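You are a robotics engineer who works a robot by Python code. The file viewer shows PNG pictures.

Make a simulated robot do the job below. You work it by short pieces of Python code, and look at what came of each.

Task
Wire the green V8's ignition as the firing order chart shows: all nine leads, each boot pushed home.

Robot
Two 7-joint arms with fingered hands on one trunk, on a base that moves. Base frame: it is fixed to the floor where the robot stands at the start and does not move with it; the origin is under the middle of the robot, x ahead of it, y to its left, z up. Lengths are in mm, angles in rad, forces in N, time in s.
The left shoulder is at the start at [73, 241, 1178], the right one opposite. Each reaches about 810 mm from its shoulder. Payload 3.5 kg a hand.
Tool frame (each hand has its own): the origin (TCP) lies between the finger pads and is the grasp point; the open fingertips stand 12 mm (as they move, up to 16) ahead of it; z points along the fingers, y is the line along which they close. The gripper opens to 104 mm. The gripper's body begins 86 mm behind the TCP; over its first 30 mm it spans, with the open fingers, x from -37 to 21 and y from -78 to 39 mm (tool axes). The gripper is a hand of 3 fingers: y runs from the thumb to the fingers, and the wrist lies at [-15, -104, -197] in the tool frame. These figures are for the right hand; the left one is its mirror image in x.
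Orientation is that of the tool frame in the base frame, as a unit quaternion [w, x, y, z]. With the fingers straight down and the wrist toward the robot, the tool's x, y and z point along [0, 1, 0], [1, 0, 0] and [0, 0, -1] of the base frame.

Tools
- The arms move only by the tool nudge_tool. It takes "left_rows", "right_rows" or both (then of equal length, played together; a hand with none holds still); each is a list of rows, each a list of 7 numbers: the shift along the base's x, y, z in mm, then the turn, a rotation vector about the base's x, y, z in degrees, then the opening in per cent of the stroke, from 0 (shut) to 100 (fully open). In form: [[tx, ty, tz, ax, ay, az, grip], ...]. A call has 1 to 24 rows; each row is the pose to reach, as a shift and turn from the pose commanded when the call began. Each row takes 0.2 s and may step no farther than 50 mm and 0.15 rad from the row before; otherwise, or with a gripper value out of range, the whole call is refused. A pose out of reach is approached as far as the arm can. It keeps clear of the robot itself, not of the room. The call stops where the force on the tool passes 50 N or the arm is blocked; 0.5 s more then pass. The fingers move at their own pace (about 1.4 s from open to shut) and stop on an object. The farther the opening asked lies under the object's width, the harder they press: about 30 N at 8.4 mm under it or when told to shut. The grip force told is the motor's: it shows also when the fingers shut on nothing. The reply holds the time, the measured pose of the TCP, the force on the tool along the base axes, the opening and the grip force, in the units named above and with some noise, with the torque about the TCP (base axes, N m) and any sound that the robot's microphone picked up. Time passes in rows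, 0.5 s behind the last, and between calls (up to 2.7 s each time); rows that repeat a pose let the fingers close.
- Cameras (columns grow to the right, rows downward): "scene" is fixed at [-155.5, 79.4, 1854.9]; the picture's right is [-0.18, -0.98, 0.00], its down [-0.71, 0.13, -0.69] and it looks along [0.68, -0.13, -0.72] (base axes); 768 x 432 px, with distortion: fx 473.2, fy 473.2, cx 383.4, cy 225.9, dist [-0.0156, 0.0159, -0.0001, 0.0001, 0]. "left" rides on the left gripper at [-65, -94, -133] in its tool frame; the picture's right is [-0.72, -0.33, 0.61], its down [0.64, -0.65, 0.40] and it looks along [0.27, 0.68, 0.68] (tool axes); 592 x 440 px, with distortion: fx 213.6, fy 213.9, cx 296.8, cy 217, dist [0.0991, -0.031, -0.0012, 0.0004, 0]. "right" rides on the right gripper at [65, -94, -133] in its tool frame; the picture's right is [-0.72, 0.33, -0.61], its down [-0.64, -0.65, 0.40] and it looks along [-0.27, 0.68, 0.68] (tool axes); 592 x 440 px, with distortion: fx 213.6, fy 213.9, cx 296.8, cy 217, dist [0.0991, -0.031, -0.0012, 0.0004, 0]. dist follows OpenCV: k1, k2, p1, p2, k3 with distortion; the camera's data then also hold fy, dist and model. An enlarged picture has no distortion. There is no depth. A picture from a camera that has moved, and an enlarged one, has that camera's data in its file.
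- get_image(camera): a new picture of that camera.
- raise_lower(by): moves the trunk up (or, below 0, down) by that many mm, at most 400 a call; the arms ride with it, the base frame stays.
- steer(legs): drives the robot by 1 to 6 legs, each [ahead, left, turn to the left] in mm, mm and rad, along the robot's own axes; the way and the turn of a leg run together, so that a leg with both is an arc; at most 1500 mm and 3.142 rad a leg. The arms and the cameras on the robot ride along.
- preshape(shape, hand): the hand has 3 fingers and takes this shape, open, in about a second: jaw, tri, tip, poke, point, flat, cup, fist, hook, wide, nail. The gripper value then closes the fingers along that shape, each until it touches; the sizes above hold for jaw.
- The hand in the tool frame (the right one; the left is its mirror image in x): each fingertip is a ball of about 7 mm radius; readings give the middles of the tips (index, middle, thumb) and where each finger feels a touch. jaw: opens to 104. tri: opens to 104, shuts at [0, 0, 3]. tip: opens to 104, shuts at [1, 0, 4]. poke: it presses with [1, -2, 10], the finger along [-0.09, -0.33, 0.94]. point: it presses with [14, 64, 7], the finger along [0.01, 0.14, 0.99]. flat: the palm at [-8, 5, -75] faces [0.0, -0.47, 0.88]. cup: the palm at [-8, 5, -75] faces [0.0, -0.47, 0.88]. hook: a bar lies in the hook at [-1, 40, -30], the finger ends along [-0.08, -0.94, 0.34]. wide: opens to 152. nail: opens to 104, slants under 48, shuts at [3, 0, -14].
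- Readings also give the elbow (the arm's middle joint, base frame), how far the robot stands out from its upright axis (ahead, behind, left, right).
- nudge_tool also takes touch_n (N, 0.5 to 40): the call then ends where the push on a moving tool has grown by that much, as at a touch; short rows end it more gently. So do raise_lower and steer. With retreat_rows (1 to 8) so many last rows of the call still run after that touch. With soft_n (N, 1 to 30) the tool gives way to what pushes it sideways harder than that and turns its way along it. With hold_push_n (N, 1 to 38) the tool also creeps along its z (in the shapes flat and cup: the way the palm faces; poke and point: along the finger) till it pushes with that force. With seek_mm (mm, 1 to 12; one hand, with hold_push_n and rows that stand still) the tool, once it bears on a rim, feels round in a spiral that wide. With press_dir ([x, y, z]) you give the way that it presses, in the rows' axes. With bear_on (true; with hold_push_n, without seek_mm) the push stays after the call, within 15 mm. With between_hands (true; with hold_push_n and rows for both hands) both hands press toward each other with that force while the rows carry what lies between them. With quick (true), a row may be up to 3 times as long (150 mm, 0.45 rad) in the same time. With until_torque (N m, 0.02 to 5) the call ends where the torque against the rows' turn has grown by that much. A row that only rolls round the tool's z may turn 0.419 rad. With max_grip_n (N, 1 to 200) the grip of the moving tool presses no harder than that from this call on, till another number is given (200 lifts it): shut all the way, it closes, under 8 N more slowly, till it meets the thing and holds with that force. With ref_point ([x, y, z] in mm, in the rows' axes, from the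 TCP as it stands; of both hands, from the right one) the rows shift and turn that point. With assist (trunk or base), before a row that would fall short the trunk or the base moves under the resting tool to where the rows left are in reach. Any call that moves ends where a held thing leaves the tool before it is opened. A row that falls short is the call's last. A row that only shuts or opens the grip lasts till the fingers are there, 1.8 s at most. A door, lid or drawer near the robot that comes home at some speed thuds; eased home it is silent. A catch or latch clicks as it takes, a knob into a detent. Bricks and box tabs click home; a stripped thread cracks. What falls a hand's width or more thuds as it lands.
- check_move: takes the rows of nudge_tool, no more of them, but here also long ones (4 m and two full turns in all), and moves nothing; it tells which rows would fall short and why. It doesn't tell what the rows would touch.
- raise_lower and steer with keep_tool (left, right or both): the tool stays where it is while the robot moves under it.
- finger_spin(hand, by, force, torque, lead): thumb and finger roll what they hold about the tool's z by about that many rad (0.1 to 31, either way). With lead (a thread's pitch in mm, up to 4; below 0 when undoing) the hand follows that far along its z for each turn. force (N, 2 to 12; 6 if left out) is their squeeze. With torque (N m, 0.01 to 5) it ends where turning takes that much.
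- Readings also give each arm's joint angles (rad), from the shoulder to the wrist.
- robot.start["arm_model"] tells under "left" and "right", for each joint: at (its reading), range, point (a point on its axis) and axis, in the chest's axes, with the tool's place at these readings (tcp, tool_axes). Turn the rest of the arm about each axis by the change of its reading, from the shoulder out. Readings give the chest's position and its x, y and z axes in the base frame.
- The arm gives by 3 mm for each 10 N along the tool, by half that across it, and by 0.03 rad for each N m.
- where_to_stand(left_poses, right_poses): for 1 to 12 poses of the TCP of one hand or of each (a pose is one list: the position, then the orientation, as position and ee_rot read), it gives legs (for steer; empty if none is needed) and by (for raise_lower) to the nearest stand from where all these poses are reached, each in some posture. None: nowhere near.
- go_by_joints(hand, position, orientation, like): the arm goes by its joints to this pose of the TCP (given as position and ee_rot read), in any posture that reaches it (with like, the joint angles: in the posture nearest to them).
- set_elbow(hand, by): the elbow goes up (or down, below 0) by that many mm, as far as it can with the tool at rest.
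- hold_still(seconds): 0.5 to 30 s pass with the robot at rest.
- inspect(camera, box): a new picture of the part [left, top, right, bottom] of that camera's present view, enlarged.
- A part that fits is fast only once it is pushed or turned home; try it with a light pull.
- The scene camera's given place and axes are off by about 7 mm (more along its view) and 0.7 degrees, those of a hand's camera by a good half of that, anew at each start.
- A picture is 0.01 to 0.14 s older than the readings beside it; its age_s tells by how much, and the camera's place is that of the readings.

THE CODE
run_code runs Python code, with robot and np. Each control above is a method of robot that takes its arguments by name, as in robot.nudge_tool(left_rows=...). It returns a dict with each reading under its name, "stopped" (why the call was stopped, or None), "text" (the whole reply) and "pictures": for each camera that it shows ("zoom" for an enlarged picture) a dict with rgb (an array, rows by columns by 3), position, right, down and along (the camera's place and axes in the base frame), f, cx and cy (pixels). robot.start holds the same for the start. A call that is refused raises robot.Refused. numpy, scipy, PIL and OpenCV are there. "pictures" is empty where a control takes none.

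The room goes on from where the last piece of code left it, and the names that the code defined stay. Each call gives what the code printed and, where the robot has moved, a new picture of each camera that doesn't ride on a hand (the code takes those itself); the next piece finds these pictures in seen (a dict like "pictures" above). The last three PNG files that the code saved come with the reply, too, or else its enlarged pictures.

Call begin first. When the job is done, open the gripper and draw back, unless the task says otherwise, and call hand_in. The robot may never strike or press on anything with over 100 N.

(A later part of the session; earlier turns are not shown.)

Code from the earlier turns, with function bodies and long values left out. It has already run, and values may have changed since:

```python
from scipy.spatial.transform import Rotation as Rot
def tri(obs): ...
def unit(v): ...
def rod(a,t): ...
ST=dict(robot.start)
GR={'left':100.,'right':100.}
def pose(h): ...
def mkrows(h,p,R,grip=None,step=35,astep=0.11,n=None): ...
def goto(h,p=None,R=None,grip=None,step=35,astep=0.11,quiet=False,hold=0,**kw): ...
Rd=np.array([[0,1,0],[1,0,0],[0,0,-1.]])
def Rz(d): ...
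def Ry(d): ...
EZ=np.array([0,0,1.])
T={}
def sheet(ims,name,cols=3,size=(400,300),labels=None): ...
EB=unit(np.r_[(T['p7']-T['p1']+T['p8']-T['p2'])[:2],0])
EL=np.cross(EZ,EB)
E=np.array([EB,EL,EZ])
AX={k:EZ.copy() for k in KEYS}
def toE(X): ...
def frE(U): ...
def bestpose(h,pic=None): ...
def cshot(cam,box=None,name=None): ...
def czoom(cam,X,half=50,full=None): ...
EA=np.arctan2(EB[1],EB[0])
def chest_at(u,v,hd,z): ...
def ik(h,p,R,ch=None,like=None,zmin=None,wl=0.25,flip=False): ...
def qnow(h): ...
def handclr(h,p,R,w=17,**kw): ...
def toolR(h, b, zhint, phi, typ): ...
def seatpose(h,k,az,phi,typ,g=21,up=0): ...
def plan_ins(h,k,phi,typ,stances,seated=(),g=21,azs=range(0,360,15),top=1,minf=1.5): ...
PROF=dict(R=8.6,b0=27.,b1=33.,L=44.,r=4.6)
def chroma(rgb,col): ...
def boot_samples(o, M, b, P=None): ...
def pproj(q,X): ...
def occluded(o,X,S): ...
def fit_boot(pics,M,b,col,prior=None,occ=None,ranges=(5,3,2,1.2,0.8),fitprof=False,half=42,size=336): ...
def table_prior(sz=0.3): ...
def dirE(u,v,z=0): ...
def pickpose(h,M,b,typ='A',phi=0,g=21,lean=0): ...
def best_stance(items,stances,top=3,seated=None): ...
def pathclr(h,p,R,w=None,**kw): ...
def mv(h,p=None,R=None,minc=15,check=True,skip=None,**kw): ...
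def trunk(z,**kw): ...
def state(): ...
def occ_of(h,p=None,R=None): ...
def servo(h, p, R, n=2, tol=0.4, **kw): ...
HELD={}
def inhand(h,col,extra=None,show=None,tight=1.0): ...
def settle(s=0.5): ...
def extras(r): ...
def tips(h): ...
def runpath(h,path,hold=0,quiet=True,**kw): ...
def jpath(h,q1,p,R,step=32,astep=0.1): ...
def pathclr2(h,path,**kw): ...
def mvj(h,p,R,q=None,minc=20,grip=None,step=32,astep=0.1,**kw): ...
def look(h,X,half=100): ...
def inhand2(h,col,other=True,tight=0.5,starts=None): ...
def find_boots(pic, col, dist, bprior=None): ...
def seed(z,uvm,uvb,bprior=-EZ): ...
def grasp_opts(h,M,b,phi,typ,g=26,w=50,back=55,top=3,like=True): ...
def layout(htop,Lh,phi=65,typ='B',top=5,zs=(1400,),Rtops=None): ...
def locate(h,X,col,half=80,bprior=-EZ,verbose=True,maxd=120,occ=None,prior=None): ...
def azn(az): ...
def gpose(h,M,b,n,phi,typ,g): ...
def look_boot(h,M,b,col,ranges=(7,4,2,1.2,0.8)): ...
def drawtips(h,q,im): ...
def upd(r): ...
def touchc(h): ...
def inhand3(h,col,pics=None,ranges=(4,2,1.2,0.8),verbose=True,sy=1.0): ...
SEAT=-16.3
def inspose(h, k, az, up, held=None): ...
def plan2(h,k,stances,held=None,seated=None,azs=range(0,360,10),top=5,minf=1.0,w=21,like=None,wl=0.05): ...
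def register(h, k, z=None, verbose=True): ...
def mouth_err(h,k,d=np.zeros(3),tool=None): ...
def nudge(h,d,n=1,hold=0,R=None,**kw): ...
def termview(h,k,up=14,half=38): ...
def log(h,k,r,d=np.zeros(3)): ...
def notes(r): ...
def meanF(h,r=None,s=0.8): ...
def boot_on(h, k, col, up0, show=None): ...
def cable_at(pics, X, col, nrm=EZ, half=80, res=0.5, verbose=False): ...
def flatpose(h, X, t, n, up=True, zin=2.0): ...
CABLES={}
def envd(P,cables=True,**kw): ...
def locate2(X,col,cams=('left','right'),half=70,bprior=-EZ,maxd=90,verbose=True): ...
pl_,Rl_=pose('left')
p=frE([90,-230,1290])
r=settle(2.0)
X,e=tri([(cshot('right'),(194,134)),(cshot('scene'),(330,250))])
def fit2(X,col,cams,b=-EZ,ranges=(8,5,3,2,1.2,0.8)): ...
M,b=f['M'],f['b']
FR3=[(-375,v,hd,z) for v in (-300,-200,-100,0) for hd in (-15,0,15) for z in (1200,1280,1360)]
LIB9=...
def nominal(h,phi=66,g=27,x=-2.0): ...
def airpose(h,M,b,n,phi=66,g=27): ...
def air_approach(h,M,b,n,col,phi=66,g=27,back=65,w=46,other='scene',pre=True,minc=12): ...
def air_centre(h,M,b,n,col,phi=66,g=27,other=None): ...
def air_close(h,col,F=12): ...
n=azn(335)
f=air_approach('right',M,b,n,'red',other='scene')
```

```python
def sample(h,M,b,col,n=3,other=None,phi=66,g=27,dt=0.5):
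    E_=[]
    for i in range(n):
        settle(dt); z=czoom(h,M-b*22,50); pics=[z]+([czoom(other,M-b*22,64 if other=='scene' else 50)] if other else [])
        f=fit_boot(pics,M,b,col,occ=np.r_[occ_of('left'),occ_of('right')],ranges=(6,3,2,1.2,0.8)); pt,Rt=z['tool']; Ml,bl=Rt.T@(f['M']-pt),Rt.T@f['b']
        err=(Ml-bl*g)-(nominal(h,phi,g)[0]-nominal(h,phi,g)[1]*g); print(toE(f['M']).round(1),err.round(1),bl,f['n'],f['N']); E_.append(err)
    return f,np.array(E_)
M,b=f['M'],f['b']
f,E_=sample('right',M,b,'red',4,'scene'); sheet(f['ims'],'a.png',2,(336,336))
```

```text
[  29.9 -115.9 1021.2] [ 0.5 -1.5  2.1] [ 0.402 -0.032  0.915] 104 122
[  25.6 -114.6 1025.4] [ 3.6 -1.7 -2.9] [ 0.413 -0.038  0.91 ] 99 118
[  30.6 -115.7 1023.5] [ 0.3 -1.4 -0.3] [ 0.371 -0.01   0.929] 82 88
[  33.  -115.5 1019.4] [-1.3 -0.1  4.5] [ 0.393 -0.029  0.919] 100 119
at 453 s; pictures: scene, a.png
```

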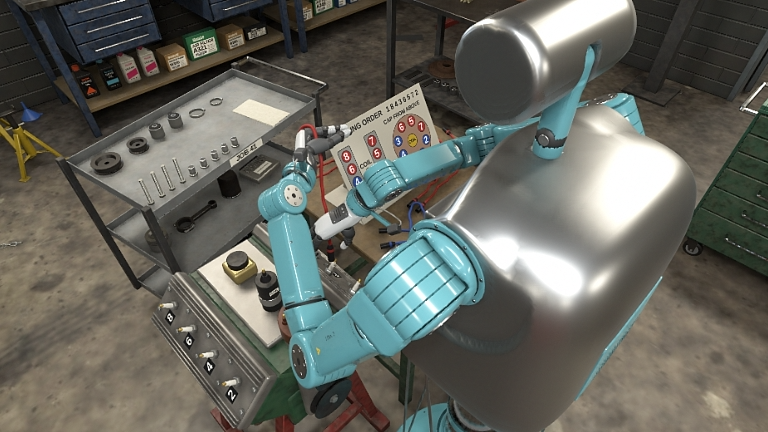

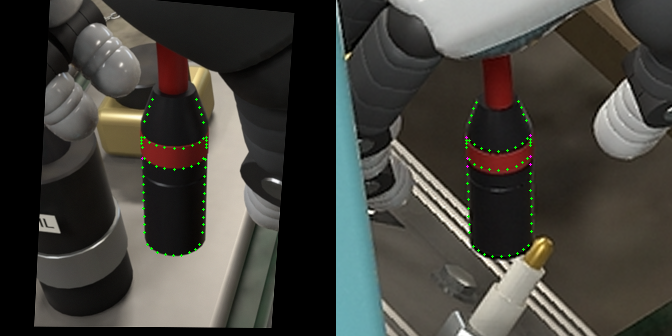

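```python
HELD['right']=nominal('right')
f=air_close('right','red')
sheet(([drawtips('right',f['qs'][0],f['ims'][0])] if f else [])+[look('right',pose('right')[0],60)],'a.png',2,(400,380))
```

```text
5N 9.5 [[4.1, 6.7, 5.1], [-5.4, 2.6, 0.9], [2.4, -8.2, 1.8]] []
  12N 8.6 7.9 [[5.3, 8.4, 3.5], [-6.4, 3.4, 0.8], [2.2, -7.8, 1.8]] []
  right mouth [12.1 -2.8 28.1] axis [ 0.315 -0.067  0.947] held at s=28.4 c [ 3.1 -1.   1.2] edges 43 44 moved 3.0 mm 6.8 deg
at 460 s; pictures: scene, a.png
```

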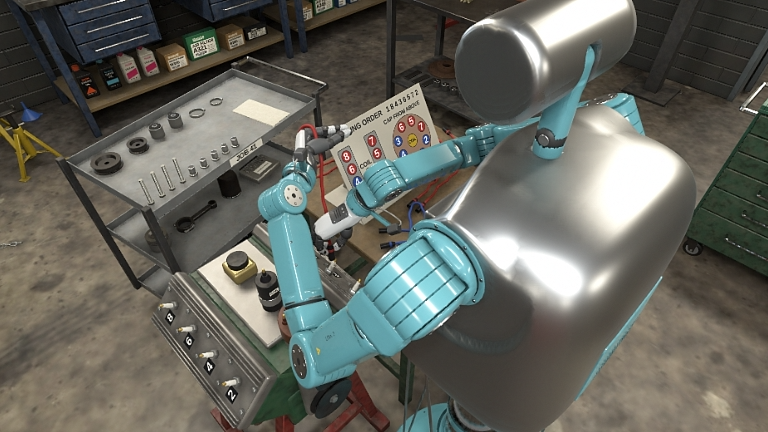

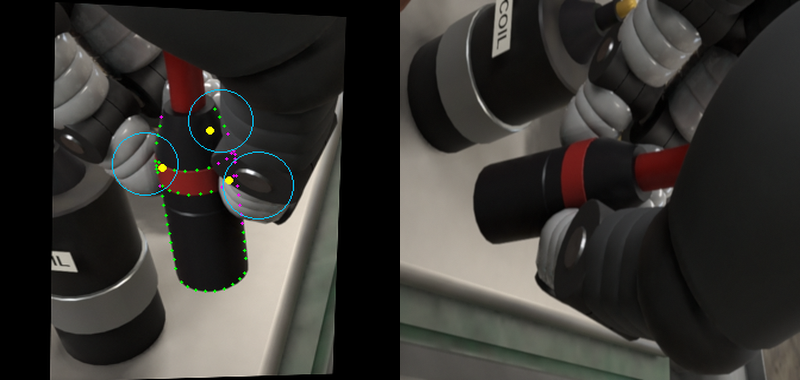

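```python
for o in plan2('right','p5',[(-376,-204,0,z) for z in (1200,1260,1320)],top=6,like=qnow('right')): print(o)
Rl_=pose('left')[1]
for z in (1200,1260):
  for yaw,pit in ((0,0),(30,0),(30,30),(50,30),(60,50)):
    R=Rz(yaw)@rod(EB,np.radians(pit))@Rl_; s=ik('left',frE([190,-200,1130]),R,chest_at(-376,-204,0,z),like=qnow('left')); print(z,yaw,pit,(E@R[:,2]).round(2),None if s is None else (round(s['score'],2),s['q'].round(1)))
p,R=inspose('right','p5',30,60); print(toE(p),E@R)
```

```text
(1.23, 20, (-376, -204, 0, 1200), 40.3, 94, 126, [0.9, 0.4, -1.0, 1.4, 0.6, -0.6, 0.8])
(1.22, 0, (-376, -204, 0, 1200), 40.3, 91, 130, [0.9, 0.2, -0.8, 1.4, 0.4, -1.0, 1.0])
(1.22, 10, (-376, -204, 0, 1200), 40.3, 93, 131, [0.9, 0.3, -0.9, 1.4, 0.5, -0.8, 0.9])
(1.22, 30, (-376, -204, 0, 1200), 40.3, 85, 115, [0.8, 0.4, -0.9, 1.3, 0.7, -0.5, 0.4])
(1.22, 40, (-376, -204, 0, 1200), 40.3, 74, 100, [0.8, 0.3, -0.8, 1.3, 1.1, -0.4, -0.1])
(1.21, 350, (-376, -204, 0, 1200), 40.3, 88, 132, [0.9, 0.1, -0.7, 1.3, 0.4, -1.1, 1.0])
1200 0 0 [-0.17 -0.99  0.02] (np.float64(0.35), array([ 0.7,  0.1, -0.2,  1.7,  1.3, -1. ,  0.8]))
1200 30 0 [ 0.35 -0.94  0.02] (np.float64(0.19), array([ 0.5,  0.1, -0.4,  2. ,  0.4, -0.8,  1.5]))
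1200 30 30 [ 0.28 -0.83 -0.48] (np.float64(0.21), array([ 1. ,  0.2, -0.6,  2. ,  0.4, -1.4,  1.7]))
1200 50 30 [ 0.55 -0.69 -0.48] (np.float64(-0.0), array([ 1.4,  0.4, -1.2,  2.1,  0.4, -1.6,  2.5]))
1200 60 50 [ 0.48 -0.47 -0.74] (np.float64(-0.19), array([ 1.9,  0.3, -1.5,  1.8,  0.9, -1.7,  2.7]))
1260 0 0 [-0.17 -0.99  0.02] (np.float64(0.33), array([ 0.7,  0.3, -0.4,  1.5,  1.7, -0.7,  0.6]))
1260 30 0 [ 0.35 -0.94  0.02] (np.float64(0.19), array([ 0.4,  0.2, -0.4,  1.9,  0.4, -0.6,  1.6]))
1260 30 30 [ 0.28 -0.83 -0.48] (np.float64(0.21), array([ 0.8,  0.3, -0.7,  2. ,  0.4, -1.2,  1.7]))
1260 50 30 [ 0.55 -0.69 -0.48] (np.float64(0.11), array([ 0.9,  0.2, -0.9,  2. ,  0. , -1.5,  2.1]))
1260 60 50 [ 0.48 -0.47 -0.74] (np.float64(-0.17), array([ 1.6,  0.3, -1.5,  1.8,  0.7, -1.7,  2.6]))
[ 246.609 -261.704  896.73 ] [[-0.456  0.864  0.212]
 [ 0.811  0.306  0.499]
 [ 0.366  0.4   -0.84 ]]
at 460 s; pictures: none, as the robot has not moved
```

```python
def both(pl=None,Rl=None,pr=None,Rr=None,step=22,astep=0.08,hold=0,**kw):
    n=max(len(mkrows('left',pl,Rl,None,step,astep)),len(mkrows('right',pr,Rr,None,step,astep))); n=min(n,24-hold)
    a=mkrows('left',pl,Rl,n=n); b=mkrows('right',pr,Rr,n=n)
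    r=upd(robot.nudge_tool(left_rows=a+[a[-1]]*hold,right_rows=b+[b[-1]]*hold,**kw))
    if r['stopped']: print('!!',r['stopped'])
    return r
trunk(1270,keep_tool='both')
dlt=np.array([110,-60,-90.])@E
r=both(pose('left')[0]+dlt,None,pose('right')[0]+dlt,None); state()
goto('left',grip=70,quiet=True)
pl_,Rl_=pose('left'); R=rod(EB,np.radians(50))@Rl_; p=pl_+np.array([0,70,-20.])@E; print(ik('left',p,R,like=qnow('left')),pathclr('left',p,R))
sheet([look('scene',pose('left')[0]-[0,0,120],130),cshot('right')['rgb']],'a.png',2,(592,440))
```

```text
* right_touch [[6.0, 7.9, 4.6], [-4.9, 3.8, 1.3], [2.2, -7.8, 2.7]]
t 465 stance [-376. -204.   -0.] chest z 1270.5
  L E [ 200.9 -287.4 1199.3] F [-1.5, 0.3, -0.3] w 0.0 gf 4.9 q [ 0.9   0.18 -0.61  1.44  1.45 -0.61  0.86]
  R E [ 143.6 -179.9  963.1] F [0.4, -0.3, -0.8] w 7.2 gf 12.0 q [ 1.12  0.33 -1.25  1.61  0.83 -0.98  0.01]
{'q': array([ 1.438,  0.41 , -1.03 ,  1.477,  1.259, -1.163,  1.155]), 'score': np.float64(0.29905752619526044), 'marg': np.float64(0.8110646538329231), 'clr': np.float64(183.30168607546602), 'elbow': array([ 383.885,  221.048, 1222.102]), 'wrist': array([ 633.252,  152.839, 1329.441])} (np.float64(139.05016673420917), np.float64(35.87476672109031))
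at 466 s; pictures: scene, a.png
```

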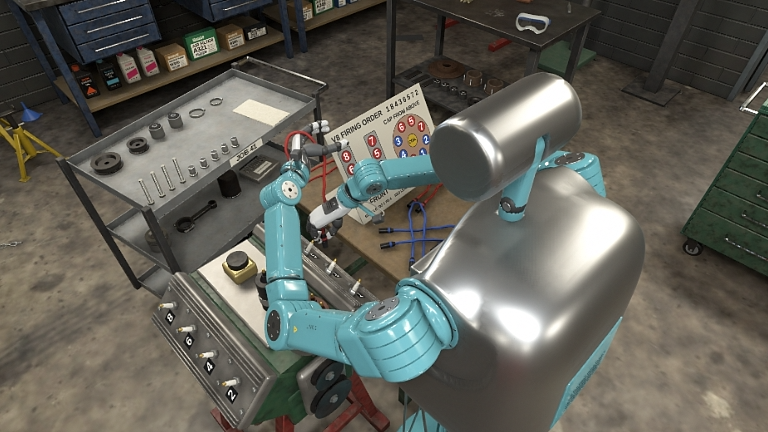

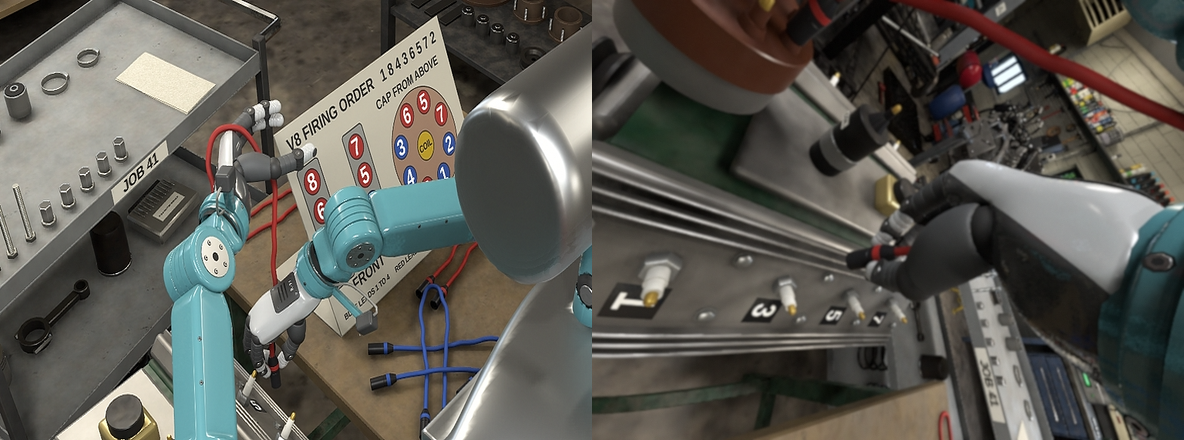

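```python
pl_,Rl_=pose('left'); dp=pl_+Rl_@[0,40,-70]; Q=rod(EB,np.radians(72)); R=Q@Rl_; p=dp+Q@(pl_-dp)+np.array([10,50,-20.])@E
print(ik('left',p,R,like=qnow('left')),pathclr('left',p,R),ik('left',p+[0,0,110],R,like=qnow('left')))
mv('left',p,R,step=15,astep=0.08); r=settle(1.0); print(r['left_mean force'])
i1=look('scene',pose('left')[0],100); i2=cshot('left')['rgb']
r=goto('left',p+[0,0,100],step=12,touch_n=3,quiet=True); print(notes(r)); r=settle(1.0); print(r['left_mean force'])
sheet([i1,i2,look('scene',pose('left')[0]-[0,0,100],100),cshot('left')['rgb']],'a.png',2,(560,400))
```

```text
{'q': array([ 1.539,  0.319, -1.231,  1.358,  1.151, -1.325,  1.093]), 'score': np.float64(0.2512192888945039), 'marg': np.float64(0.6820580573137682), 'clr': np.float64(171.66885520567664), 'elbow': array([ 408.919,  203.116, 1244.679]), 'wrist': array([ 667.075,  120.376, 1314.447])} (np.float64(137.0209356399712), np.float64(31.037833713286417)) {'q': array([ 1.752,  0.252, -1.169,  1.21 ,  1.289, -1.475,  1.025]), 'score': np.float64(0.21396086454687369), 'marg': np.float64(0.5325326835541877), 'clr': np.float64(157.97723395143666), 'elbow': array([ 421.077,  188.313, 1309.435]), 'wrist': array([ 667.075,  120.376, 1424.447])}
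  * right_touch [[5.4, 7.7, 5.2], [-4.9, 2.0, 1.5], [1.9, -8.0, 2.5]]
[-0.01, 0.04, 1.03]
t=473.5 stop=stopped in row 3 (left hand): the force on the tool changed by as much as was asked; the commanded pose now lies on the row's line, as far along as the tool got
  L p=[772.6, 87.6, 1136.0] F=[-1.2, 0.1, -1.6] w=75.3 gf=0.0 q=[1.49, 0.27, -1.08, 1.34, 1.07, -1.44, 1.05]
  * right_touch: [[5.0, 7.7, 4.8], [-5.9, 3.9, 0.3], [0.7, -7.8, 3.7]]
  * left joints allow a turn about the tool's z of: [1.396, -1.047]
  * stopped in row 3 (left hand): the force on the tool changed by as much as was asked; the commanded pose now lies on the row's line, as far along as the tool got
["stopped in row 3 (left hand): the force on the tool changed by as much as was asked; the commanded pose now lies on the row's line, as far along as the tool got"]
[-1.02, 0.08, -1.86]
at 474 s; pictures: scene, a.png
```

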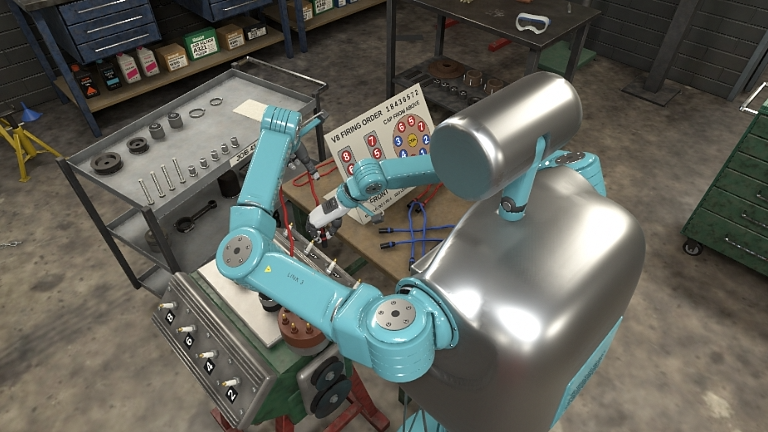

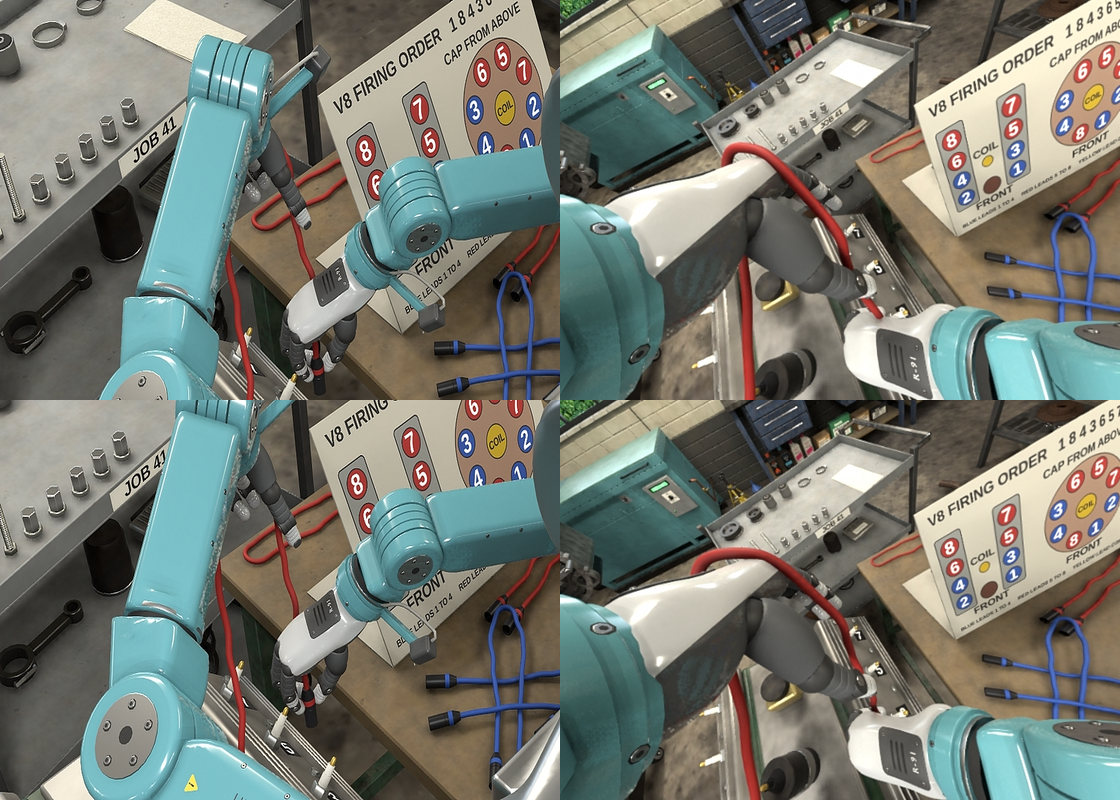

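```python
pl_,Rl_=pose('left'); print(toE(pl_),E@Rl_)
p=pl_+np.array([-110,75,-25.])@E; R=rod(EL,np.radians(12))@Rl_; print(ik('left',p,R,like=qnow('left')),pathclr('left',p,R))
r=mv('left',p,R,step=14,touch_n=3); print(notes(r)); r=settle(1.0); print(r['left_mean force'])
sheet([look('scene',pose('left')[0],100),cshot('left')['rgb']],'a.png',2,(560,400))
```

```text
[ 211.293 -198.108 1135.8  ] [[-0.013  0.985 -0.171]
 [ 0.944 -0.044 -0.327]
 [-0.329 -0.165 -0.93 ]]
{'q': array([ 1.472,  0.632, -1.178,  1.802,  1.363, -1.494,  1.25 ]), 'score': np.float64(0.3313163219722639), 'marg': np.float64(0.5131578278475211), 'clr': np.float64(183.33591571784723), 'elbow': array([ 328.4  ,  256.573, 1233.986]), 'wrist': array([ 570.342,  142.581, 1316.618])} (np.float64(137.73263656047317), np.float64(22.209703636740706))
  * right_touch [[4.8, 8.8, 4.0], [-5.6, 1.4, 1.3], [1.5, -8.8, 3.6]]
[]
[-0.05, 0.04, -0.25]
at 482 s; pictures: scene, a.png
```

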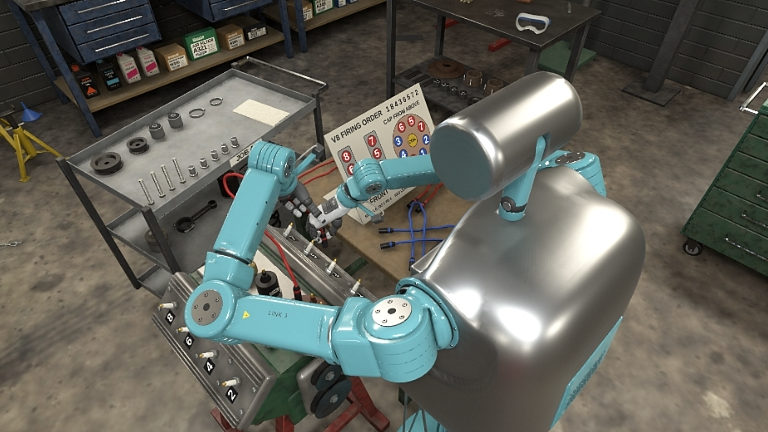

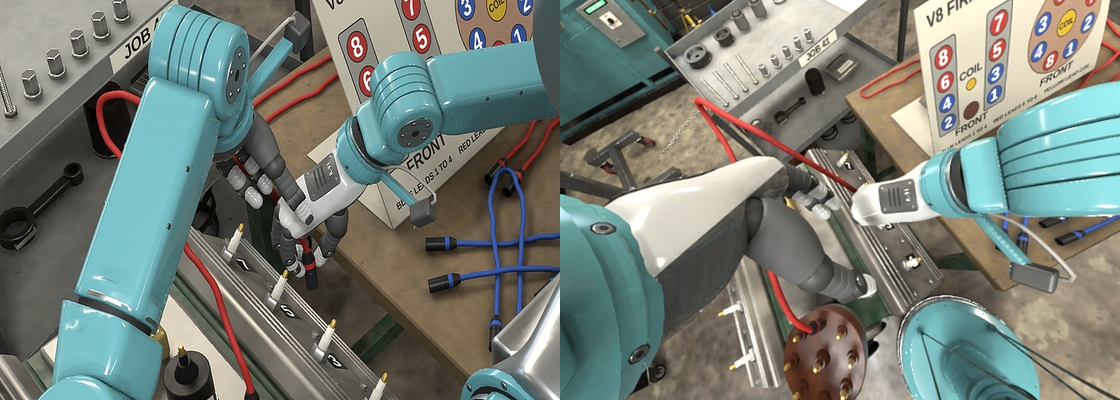

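```python
mv('left',frE([40,20,1200]),Rz(np.degrees(EA)-20)@Ry(-15)@Rd,step=25)
f=inhand3('right','red')
p,R=inspose('right','p5',45,60); print(ik('right',p,R,like=qnow('right')))
mid=p+[0,0,50]; mvj('right',mid,R,step=16,astep=0.06); goto('right',p,R,step=15,quiet=True,hold=2)
f=inhand3('right','red',ranges=(6,3,2,1.2,0.8)); tips('right')
sheet([f['ims'][0],cshot('right')['rgb'],look('left',T['p5']+[0,0,60],90)],'a.png',3,(480,400))
```

```text
* right_touch [[5.4, 7.3, 4.5], [-5.4, 3.2, 0.6], [2.4, -8.1, 3.0]]
  right mouth [12.7 -4.1 27.7] axis [ 0.307 -0.099  0.947] held at s=27.4 c [ 4.3 -1.4  1.8] edges 43 44 moved 1.4 mm 1.9 deg
{'q': array([ 0.68 ,  0.213, -0.532,  1.005,  1.636, -0.546, -0.994]), 'score': np.float64(0.1773159496312134), 'marg': np.float64(0.6141602602355322), 'clr': np.float64(93.98988401505946), 'elbow': array([ 649.494, -355.672, 1039.153]), 'wrist': array([ 831.377, -149.498,  986.532])}
  right mouth [11.3 -6.5 28.2] axis [ 0.278 -0.164  0.947] held at s=27.8 c [ 3.6 -1.9  1.9] edges 41 42 moved 2.8 mm 4.1 deg
  tips [[6.4, 11.3, 4.6], [-11.3, 3.5, 3.1], [-1.4, -13.2, 3.2]] w 1.8 gf 8.6 F [-0.2, -0.1, 0.4] z 896.9
at 490 s; pictures: scene, a.png
```

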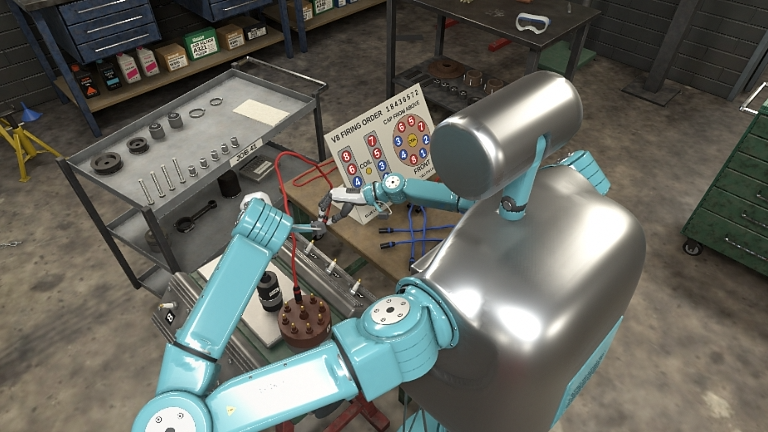

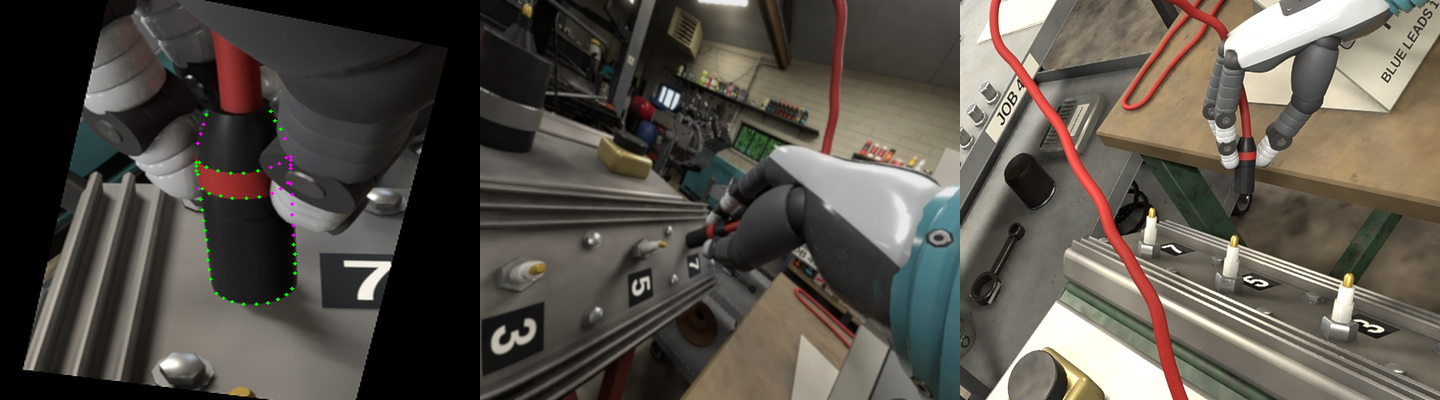

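```python
LIB10=r'''
def shifted(z,d):
    z=dict(z); z['position']=z['position']+d; return z
def measure(h,k,col,other=None,ranges=(4,2,1.2,0.8),verbose=True):
    # in-hand fit near terminal k with both cameras tied to the pins; returns the fit and the hand's shift
    d,z=register(h,k,verbose=verbose); pics=[]
    if other:
        pt,Rt=bestpose(h); X=pt+Rt@(HELD[h][0]-HELD[h][1]*15)
        zo=czoom(other,(X+T[k])/2,64 if other=='scene' else 50)
        if other=='scene': zo['tool']=bestpose('left')
        do,_=register(other if other!='scene' else 'left',k,zo,verbose=verbose); pics=[shifted(zo,do-d)]
    f=inhand3(h,col,pics=pics,ranges=ranges,verbose=verbose,sy=4 if other else 1); return f,d
def align(h,k,az,col,other=None,up=27,n=3):
    for i in range(n):
        f,d=measure(h,k,col,other); e,u,ang=mouth_err(h,k,d,f['pic']['tool']); print('  lateral',e.round(1),'up %.1f tilt %.1f'%(u,ang))
        if f['n']<22: print('  POOR FIT'); return f,d,False
        if np.linalg.norm(e)<0.55 and ang<2.5 and abs(u-up)<3: return f,d,True
        p,R=inspose(h,k,az,up); pt,Rt=f['pic']['tool']
        if ang<1.5 : Q=np.eye(3); dp=-e+AX[k]*(up-u)
        else: Q=R@Rt.T; dp=p-(pt+d)
        nudge(h,dp,n=max(1,int(np.linalg.norm(dp)/10)+1,int(np.degrees(Rot.from_matrix(Q).magnitude())/4)+1),hold=1,R=Q)
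    return f,d,np.linalg.norm(e)<1.5
def descend(h,k,d,target=6.5,fmax=6.5,F0=None):
    a=AX[k]; F0=meanF(h) if F0 is None else F0; F=np.zeros(3); e,up,_=mouth_err(h,k,d)
    for i in range(7):
        fa=F@a; Fl=F-fa*a; step=min(up-target+1.0,12 if up>19 else 4)
        r=nudge(h,-a*step+(Fl*0.35 if np.linalg.norm(Fl)>0.7 else 0),n=max(2,int(step/2.5)),hold=3,touch_n=fmax)
        up,fa=log(h,k,r,d); F=meanF(h,r if not r['stopped'] else None)-F0
        if up<target+0.8 or F@a>fmax-0.5 or r['stopped']: break
    return up,F0
'''
exec(LIB10); open('lib_al.py','w').write(LIB10)
p,R=inspose('right','p5',45,34); goto('right',p,R,step=10,quiet=True,hold=2)
f,d,ok=align('right','p5',45,'red','left'); print(ok)
sheet(f['ims']+[termview('right','p5'),termview('left','p5')],'a.png',4,(360,360))
```

```text
register ['p5'] [0.04 0.1  0.21]
  register ['p3', 'p5', 'p7'] [-1.02 -0.28 -0.86]
  right mouth [11.5 -6.7 29.7] axis [ 0.289 -0.201  0.936] held at s=29.4 c [ 2.9 -0.7  2.2] edges 88 91 moved 1.6 mm 2.3 deg
  lateral [-0.3  0.8  0.8] up 31.9 tilt 2.5
  register ['p5'] [-0.28  0.27  0.32]
  register ['p3', 'p5', 'p7'] [-0.87 -0.43 -0.68]
  right mouth [11.5 -6.5 29.5] axis [ 0.294 -0.184  0.938] held at s=29.3 c [ 2.9 -1.1  2.1] edges 86 93 moved 0.3 mm 1.0 deg
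  lateral [ 0.2  0.1 -0.1] up 27.5 tilt 0.9
True
at 492 s; pictures: scene, a.png
```

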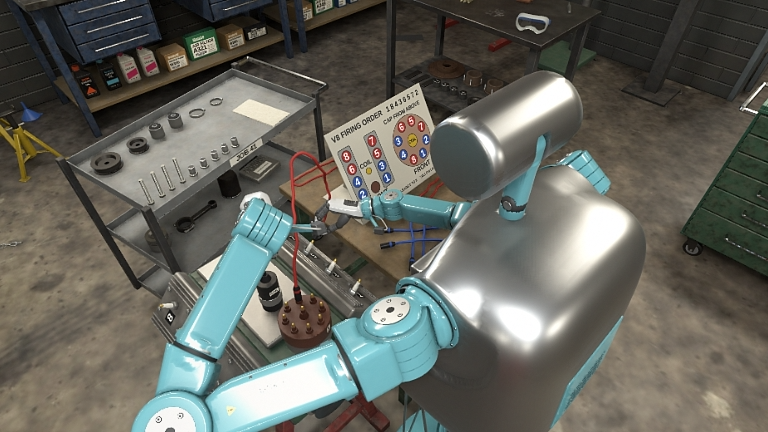

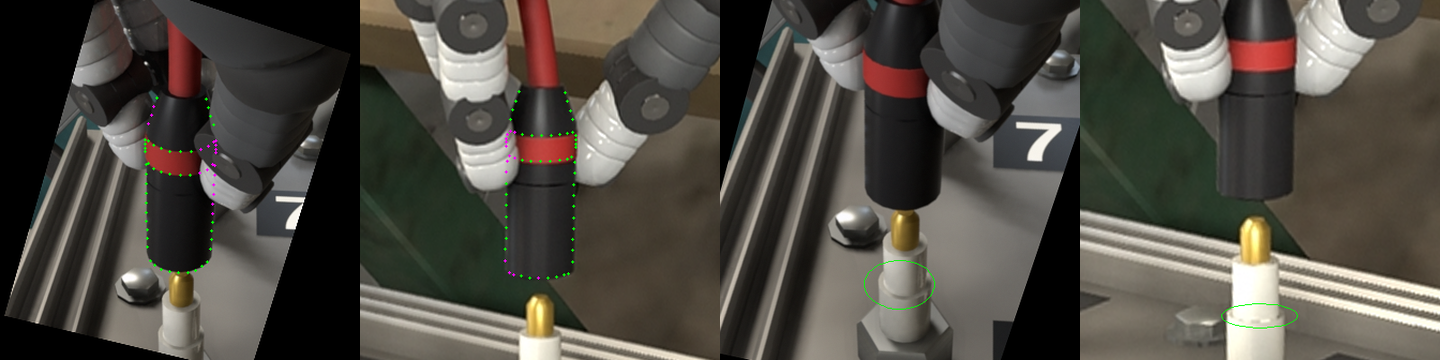

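```python
up,F0=descend('right','p5',d)
f=boot_on('left','p5','red',up); print('boot up',f['up'],f['tilt'],f['n'])
sheet([f['ims'][0],termview('right','p5'),termview('left','p5')],'a.png',3,(360,360))
```

```text
up 15.9 lat [-0.6  0.4  0.7] Fax -0.0 Flat [-0.4 -0.1  0.2] w 0.6  []
  up 11.3 lat [-0.6 -0.5 -0.1] Fax 0.0 Flat [0.  0.1 0.1] w 0.5  []
  up 8.9 lat [0.2 0.2 0. ] Fax 3.3 Flat [-0.3 -0.4 -0.2] w 0.0  []
  up 5.6 lat [0.8 0.5 0. ] Fax 4.8 Flat [0.4 0.4 0.1] w 0.0  []
boot up 6.811402356341681 [ 1.118 -1.108 -1.485] 49
at 498 s; pictures: scene, a.png
```

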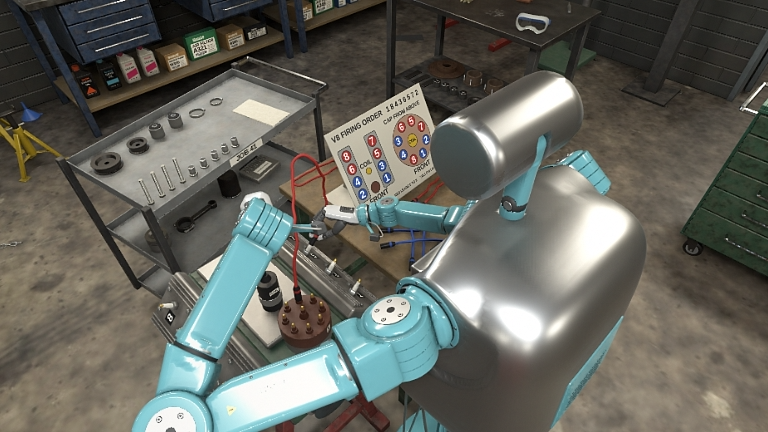

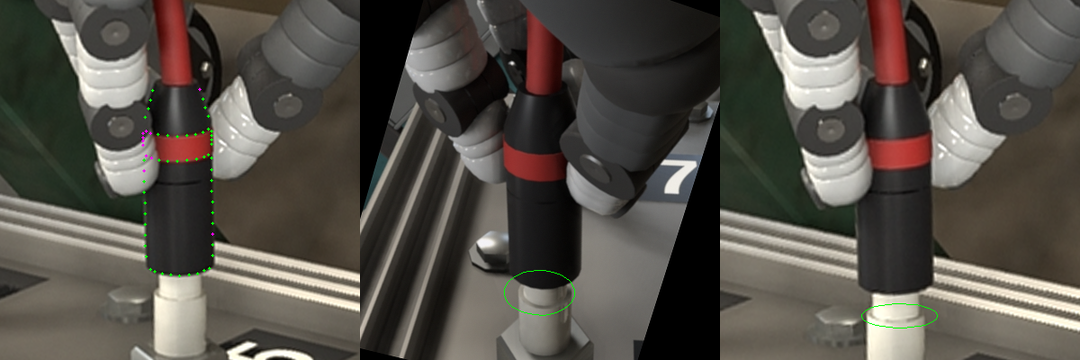

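```python
LIB11=r'''
def collar(h,k,az,col,up0,F0,gopen=26,phi=72.5,fmax=23):
    a=AX[k]; F=meanF(h)-F0
    if F@a>2.5: nudge(h,a*min(3,(F@a)*0.4),hold=0)
    goto(h,grip=gopen,quiet=True)
    s=1 if h=='right' else -1; bl=np.array([s*np.cos(np.radians(phi)),0,np.sin(np.radians(phi))]); HELD[h]=(np.array([-s*1.2,1.3,3.2])+41*bl,bl)
    p,R=inspose(h,k,az,up0); goto(h,p,R,step=6,astep=0.06,quiet=True,hold=1); servo(h,p,R)
    d,z=register(h,k); e,up,ang=mouth_err(h,k,d,z['tool']); nudge(h,-e,hold=1)
    F0=meanF(h)
    r=goto(h,grip=0,max_grip_n=6,quiet=True,hold=2); r=nudge(h,[0,0,0],hold=2,max_grip_n=15); print('  collar',r[h+'_grip_width'],ST[h+'_touch'])
    snap=False
    for i in range(6):
        F=meanF(h,r)-F0; Fl=F-(F@a)*a
        if F@a>fmax: break
        r=nudge(h,-a*(7 if i==0 else 4)+Fl*0.3,n=2,hold=2); up,fa=log(h,k,r,d)
        if 'snap' in str(r.get('heard')): snap=True; break
        if r['stopped'] or up<-6: break
    if snap:
        F=meanF(h,r)-F0
        if F@a<15: r=nudge(h,-a*2,hold=2); log(h,k,r,d)
    F=meanF(h,r)-F0; nudge(h,a*max(2,(F@a)*0.55),n=2)
    return snap
def release(h,k,col,gopen=28,out=14):
    a=AX[k]; goto(h,grip=gopen,quiet=True); pt,Rt=pose(h); nl=unit(Rt[:,2]-a*(Rt[:,2]@a))
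    goto(h,pt-nl*out+a*4,quiet=True,hold=1); f=boot_on(h,k,col,1); print('  released: boot up %.1f'%f['up'],f['tilt'].round(1),'edges',f['n']); return f,nl
'''
exec(LIB11); open('lib_collar.py','w').write(LIB11)
snap=collar('right','p5',45,'red',6.8,F0); print('snap',snap)
f,nl=release('right','p5','red')
sheet([f['ims'][0],termview('left','p5')],'a.png',2,(360,360))
```

```text
register [] [0. 0. 0.]
  collar 6.9 [[1.8, 7.0, 9.6], [-9.9, 8.7, 4.9], [-2.3, -2.1, 5.9]]
  up 6.0 lat [-0.   0.4  0.4] Fax 9.1 Flat [-3.4 -0.3  1.7] w 7.0  []
  up 4.4 lat [ 0.3  0.  -0.2] Fax 14.2 Flat [-3.7 -0.8  1.4] w 7.7  []
  up -5.5 lat [-2.  -0.5  0.7] Fax 4.8 Flat [-2.7 -0.3  1.3] w 6.8  []
  up -7.4 lat [-2.6 -0.5  1.1] Fax 9.1 Flat [-3.  -0.3  1.4] w 6.9  []
snap False
  released: boot up 2.2 [-2.6 -1.6  0.2] edges 13
at 516 s; pictures: scene, a.png
```

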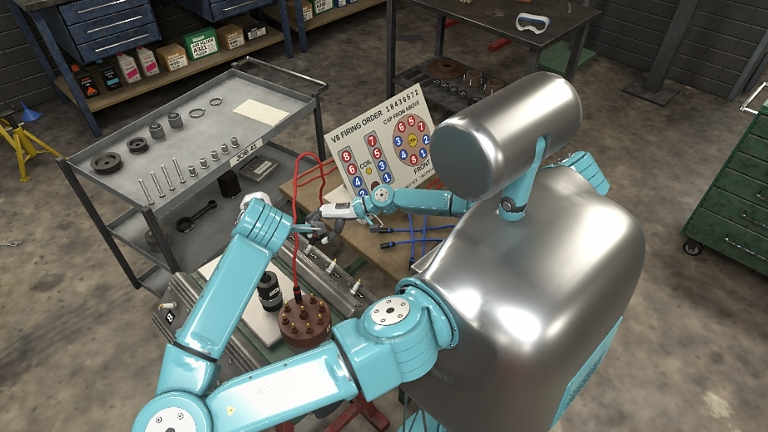

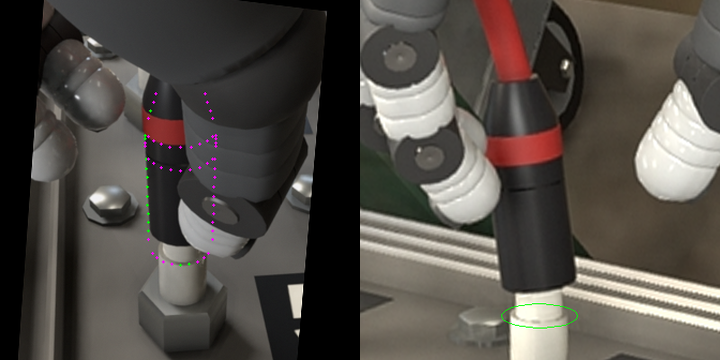

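```python
LIB11+=r'''
def stand_fit(h,k,col,up0,other=None):
    # boot standing on terminal k, in the hand's own frame of reference
    d,z=register(h,k,verbose=False); X=T[k]+AX[k]*(SEAT+up0+22); pics=[shifted(czoom(h,X,50),d)]; occ=occ_of(h,*pics[0]['tool']); occ[:,:3]+=d
    if other:
        zo=czoom(other,X,64 if other=='scene' else 50)
        if other=='scene': zo['tool']=bestpose('left')
        do,_=register(other if other!='scene' else 'left',k,zo,verbose=False); pics.append(shifted(zo,do))
    def prior(M,b):
        e=M-b*4-T[k]; e=e-AX[k]*(e@AX[k]); return np.r_[e/0.6,np.cross(b,AX[k])/0.08]
    f=fit_boot(pics,T[k]+AX[k]*(SEAT+up0),-AX[k],col,prior=prior,occ=occ,ranges=(5,3,2,1.2,0.8)); f['up']=(f['M']-T[k])@AX[k]-SEAT; f['tilt']=np.degrees(f['b']+AX[k]); f['d']=d
    print('  standing: up %.1f'%f['up'],'tilt',f['tilt'].round(1),'edges',f['n'],f['N']); return f
def nullF(h,k,F0,tol=0.9,n=3,r=None):
    a=AX[k]
    for i in range(n):
        F=meanF(h,r)-F0; Fl=F-(F@a)*a
        if np.linalg.norm(Fl)<tol: break
        r=nudge(h,Fl*0.45,hold=3)
    return r
def collar(h,k,az,col,up0,F0,other=None,gopen=26,phi=72.5,fmax=24,s0=43.5,FG=20,xo=1.2,regrip=True):
    a=AX[k]
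    if regrip:
        F=meanF(h)-F0
        if F@a>2.5: nudge(h,a*min(3,(F@a)*0.4),hold=0)
    goto(h,grip=gopen,quiet=True)
    s=1 if h=='right' else -1; bl=np.array([s*np.cos(np.radians(phi)),0,np.sin(np.radians(phi))]); HELD[h]=(np.array([-s*xo,1.3,3.2])+s0*bl,bl)
    p,R=inspose(h,k,az,up0); goto(h,p,R,step=6,astep=0.06,quiet=True,hold=1); servo(h,p,R,n=1)
    f=stand_fit(h,k,col,up0,other); d=f['d']; e,up,ang=mouth_err(h,k,d)
    off=np.zeros(3)
    if f['n']>=25:
        off=-(f['b']+a)*38; off-=a*(off@a); off*=min(1,3.5/max(1e-6,np.linalg.norm(off)))*0.7; up0=f['up']
    nudge(h,-e+off+a*(up0-up),hold=1); F0=meanF(h)
    r=goto(h,grip=0,max_grip_n=6,quiet=True,hold=2); r=nudge(h,-off*0.7,hold=3,max_grip_n=FG); print('  collar',r[h+'_grip_width'],r[h+'_grip_force'],ST[h+'_touch'],(meanF(h,r)-F0).round(1))
    snap=False
    for i in range(8):
        r=nullF(h,k,F0,tol=1.6,n=2,r=r) or r
        if 'snap' in str(r.get('heard')): snap=True; break
        F=meanF(h,r)-F0; Fl=F-(F@a)*a
        if F@a>fmax: break
        r=nudge(h,-a*(6 if i==0 else 4)+Fl*0.35,n=2,hold=3); up,fa=log(h,k,r,d)
        if 'snap' in str(r.get('heard')): snap=True; break
        if r['stopped'] or up<-7: break
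    if snap:
        F=meanF(h,r)-F0
        if F@a<15: r=nudge(h,-a*2,hold=3); log(h,k,r,d)
    print('  end touch',ST[h+'_touch'],r[h+'_grip_force'])
    F=meanF(h,r)-F0; nudge(h,a*max(2,(F@a)*0.55),n=2)
    return snap,f
'''
exec(LIB11); open('lib_collar.py','w').write(LIB11)
p,R=inspose('right','p5',45,-3); goto('right',p,R,step=6,quiet=True)
snap,f=collar('right','p5',45,'red',6.5,F0,'left',regrip=False); print('snap',snap)
sheet(f['ims']+[termview('right','p5',22),termview('left','p5',22)],'a.png',4,(360,360))
```

```text
standing: up 6.6 tilt [-5.7 -5.3 -0.5] edges 114 124
  collar 0.8 15.9 [[4.2, 3.2, 7.1], [-9.4, 6.3, 4.8], [0.6, -1.9, 3.9]] [ 0.8 -0.6  2.8]
  up 5.4 lat [0.2 2.  1.6] Fax 9.9 Flat [-4.6 -0.4  2.2] w 0.0  []
  up 4.3 lat [-0.6  2.5  2.4] Fax 14.5 Flat [-1.8 -0.4  0.7] w 0.0  []
  up 2.1 lat [-1.3  2.5  2.8] Fax 16.9 Flat [-2.7 -0.3  1.2] w 0.6  []
  up -7.7 lat [-6.5  3.   6.1] Fax 8.2 Flat [-3.2  1.6  3.1] w 0.0  []
  end touch [None, [-12.3, 4.5, 5.9], [-3.1, -6.0, 6.7]] 15.7
snap False
at 535 s; pictures: scene, a.png
```

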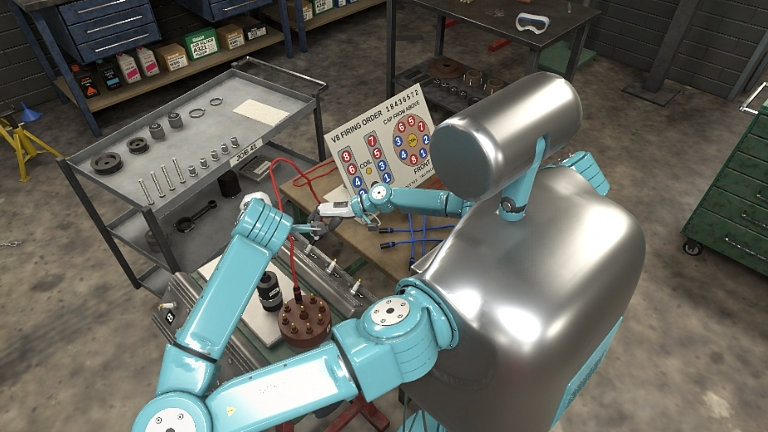

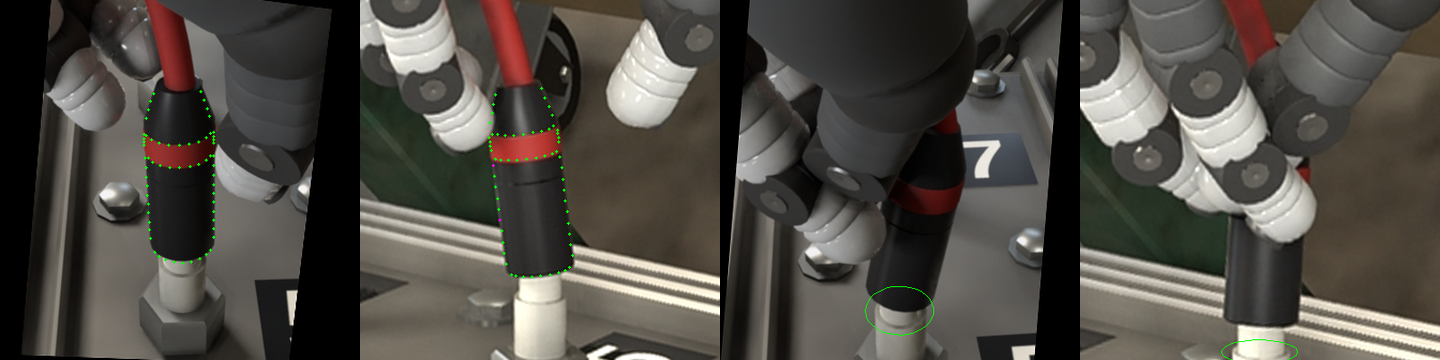

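```python
goto('right',grip=45,quiet=True)
HELD['right']=nominal('right',78,44,0.9)
p,R=inspose('right','p5',45,14); print(handclr('right',p,R,104,skip='p5')); goto('right',p,R,step=8,quiet=True)
upd(robot.preshape(shape='tri',hand='right')); r=goto('right',grip=26,quiet=True,hold=2); print(r['right_fingertips'])
f=stand_fit('right','p5','red',6.5,'left')
sheet(f['ims'],'a.png',2,(360,360))
```

```text
(np.float64(54.465472629736226), np.float64(59.414541624091925))
[[9.2, 20.8, 4.3], [-8.6, 21.5, 4.0], [0.4, -21.9, 2.5]]
  standing: up 6.8 tilt [-8.6 -6.   1.2] edges 107 111
at 541 s; pictures: scene, a.png
```

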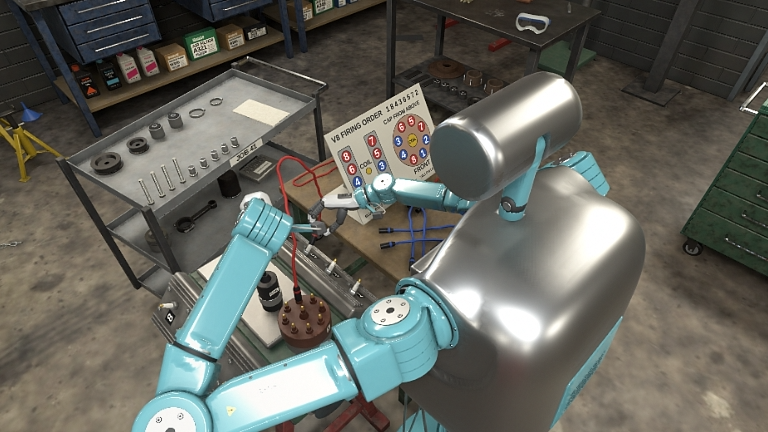

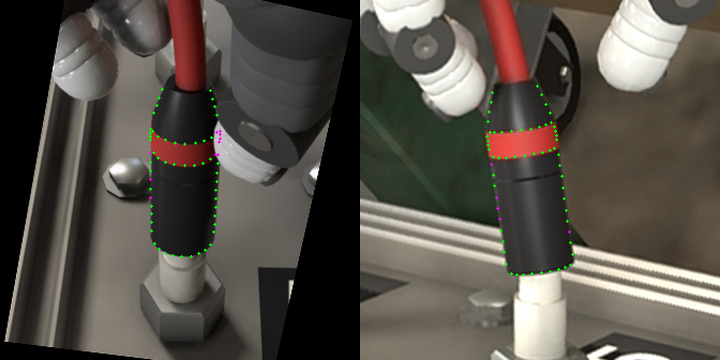

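```python
LIB11+=r'''
def collar(h,k,az,col,up0,F0=None,other=None,gopen=27,phi=82,fmax=26,s0=42.5,FG=18,verbose=True):
    a=AX[k]
    if F0 is not None:
        F=meanF(h)-F0
        if F@a>2.5: nudge(h,a*min(3,(F@a)*0.4),hold=0)
    if GR[h]!=gopen: goto(h,grip=gopen,quiet=True)
    s=1 if h=='right' else -1; bl=np.array([s*np.cos(np.radians(phi)),0,np.sin(np.radians(phi))]); HELD[h]=(np.array([0,1.0,3.2])+s0*bl,bl)
    p,R=inspose(h,k,az,up0); goto(h,p,R,step=6,astep=0.06,quiet=True,hold=1); servo(h,p,R,n=1)
    tp=np.array(ST[h+'_fingertips']); xc=((tp[0,0]+tp[1,0])/2+tp[2,0])/2; HELD[h]=(HELD[h][0]+[xc*0.5,0,0],bl)
    f=stand_fit(h,k,col,up0,other); d=f['d']; e,up,ang=mouth_err(h,k,d); off=np.zeros(3); Rt=pose(h)[1]
    if f['n']>=25:
        off=f['M']-f['b']*40-T[k]; off-=a*(off@a); off*=min(1,8/max(1e-6,np.linalg.norm(off))); up0=f['up']
        off-=Rt[:,1]*(off@Rt[:,1])*0.6
    nudge(h,-e+off+a*(up0-up),hold=1); F0=meanF(h)
    r=goto(h,grip=0,max_grip_n=6,quiet=True,hold=2); r=nudge(h,-off,hold=3,max_grip_n=FG)
    print('  collar off',(Rt.T@off).round(1),'w',r[h+'_grip_width'],r[h+'_grip_force'],ST[h+'_touch'],'F tool',(Rt.T@(meanF(h,r)-F0)).round(1))
    snap=False
    for i in range(8):
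        F=meanF(h,r)-F0; Fl=F-(F@a)*a
        if F@a>fmax: break
        e,up,_=mouth_err(h,k,d)
        r=nudge(h,-a*(6 if i==0 else 4)+Fl*0.2-e*0.5,n=2,hold=3); up,fa=log(h,k,r,d)
        if verbose: print('      ',ST[h+'_touch'],r[h+'_grip_force'],(Rt.T@(meanF(h,r)-F0)).round(1))
        if 'snap' in str(r.get('heard')): snap=True; break
        if r['stopped'] or up<-6: break
    if snap:
        F=meanF(h,r)-F0
        if F@a<15: r=nudge(h,-a*2,hold=3); log(h,k,r,d)
    F=meanF(h,r)-F0; nudge(h,a*max(2,(F@a)*0.55),n=2)
    return snap,f
'''
exec(LIB11); open('lib_collar.py','w').write(LIB11)
snap,f=collar('right','p5',45,'red',6.8,None,'left'); print('snap',snap)
sheet(f['ims']+[termview('right','p5',22),termview('left','p5',22)],'a.png',4,(360,360))
```

```text
standing: up 6.7 tilt [-9.7 -4.7  3.1] edges 114 118
  collar off [-7.   1.3  1.1] w 0.0 12.6 [[4.1, -4.0, 7.7], [-1.9, 6.3, 11.6], [1.6, -5.3, 5.5]] F tool [-1.   1.7 -3.5]
  up 9.3 lat [ 3.   1.8 -0.2] Fax 13.4 Flat [-0.3  0.6  0.6] w 0.0  []
       [[4.7, -3.0, 6.1], [-2.3, 5.7, 11.6], [-0.2, -4.9, 5.0]] 15.6 [ -1.7   0.7 -13.8]
  up 7.3 lat [1.8 1.3 0.1] Fax 17.2 Flat [-1.8 -0.9  0.3] w 0.0  []
       [None, [-6.9, 6.8, 10.5], [-2.2, -4.1, 3.8]] 18.1 [ -1.2  -1.2 -17.7]
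  up 5.4 lat [ 1.9  0.6 -0.6] Fax 23.3 Flat [-1.8 -1.5 -0.2] w 0.0  []
       [None, [-7.0, 7.1, 8.1], [-1.1, -2.8, 4.2]] 18.0 [ -2.4  -1.9 -23.6]
  up 5.1 lat [ 2.7  0.9 -0.8] Fax 28.7 Flat [ 0.6 -0.6 -0.9] w 0.0  []
       [None, [-8.0, 7.1, 8.1], [-1.0, -3.0, 4.2]] 18.1 [ -5.5  -0.8 -28.6]
snap False
at 555 s; pictures: scene, a.png
```

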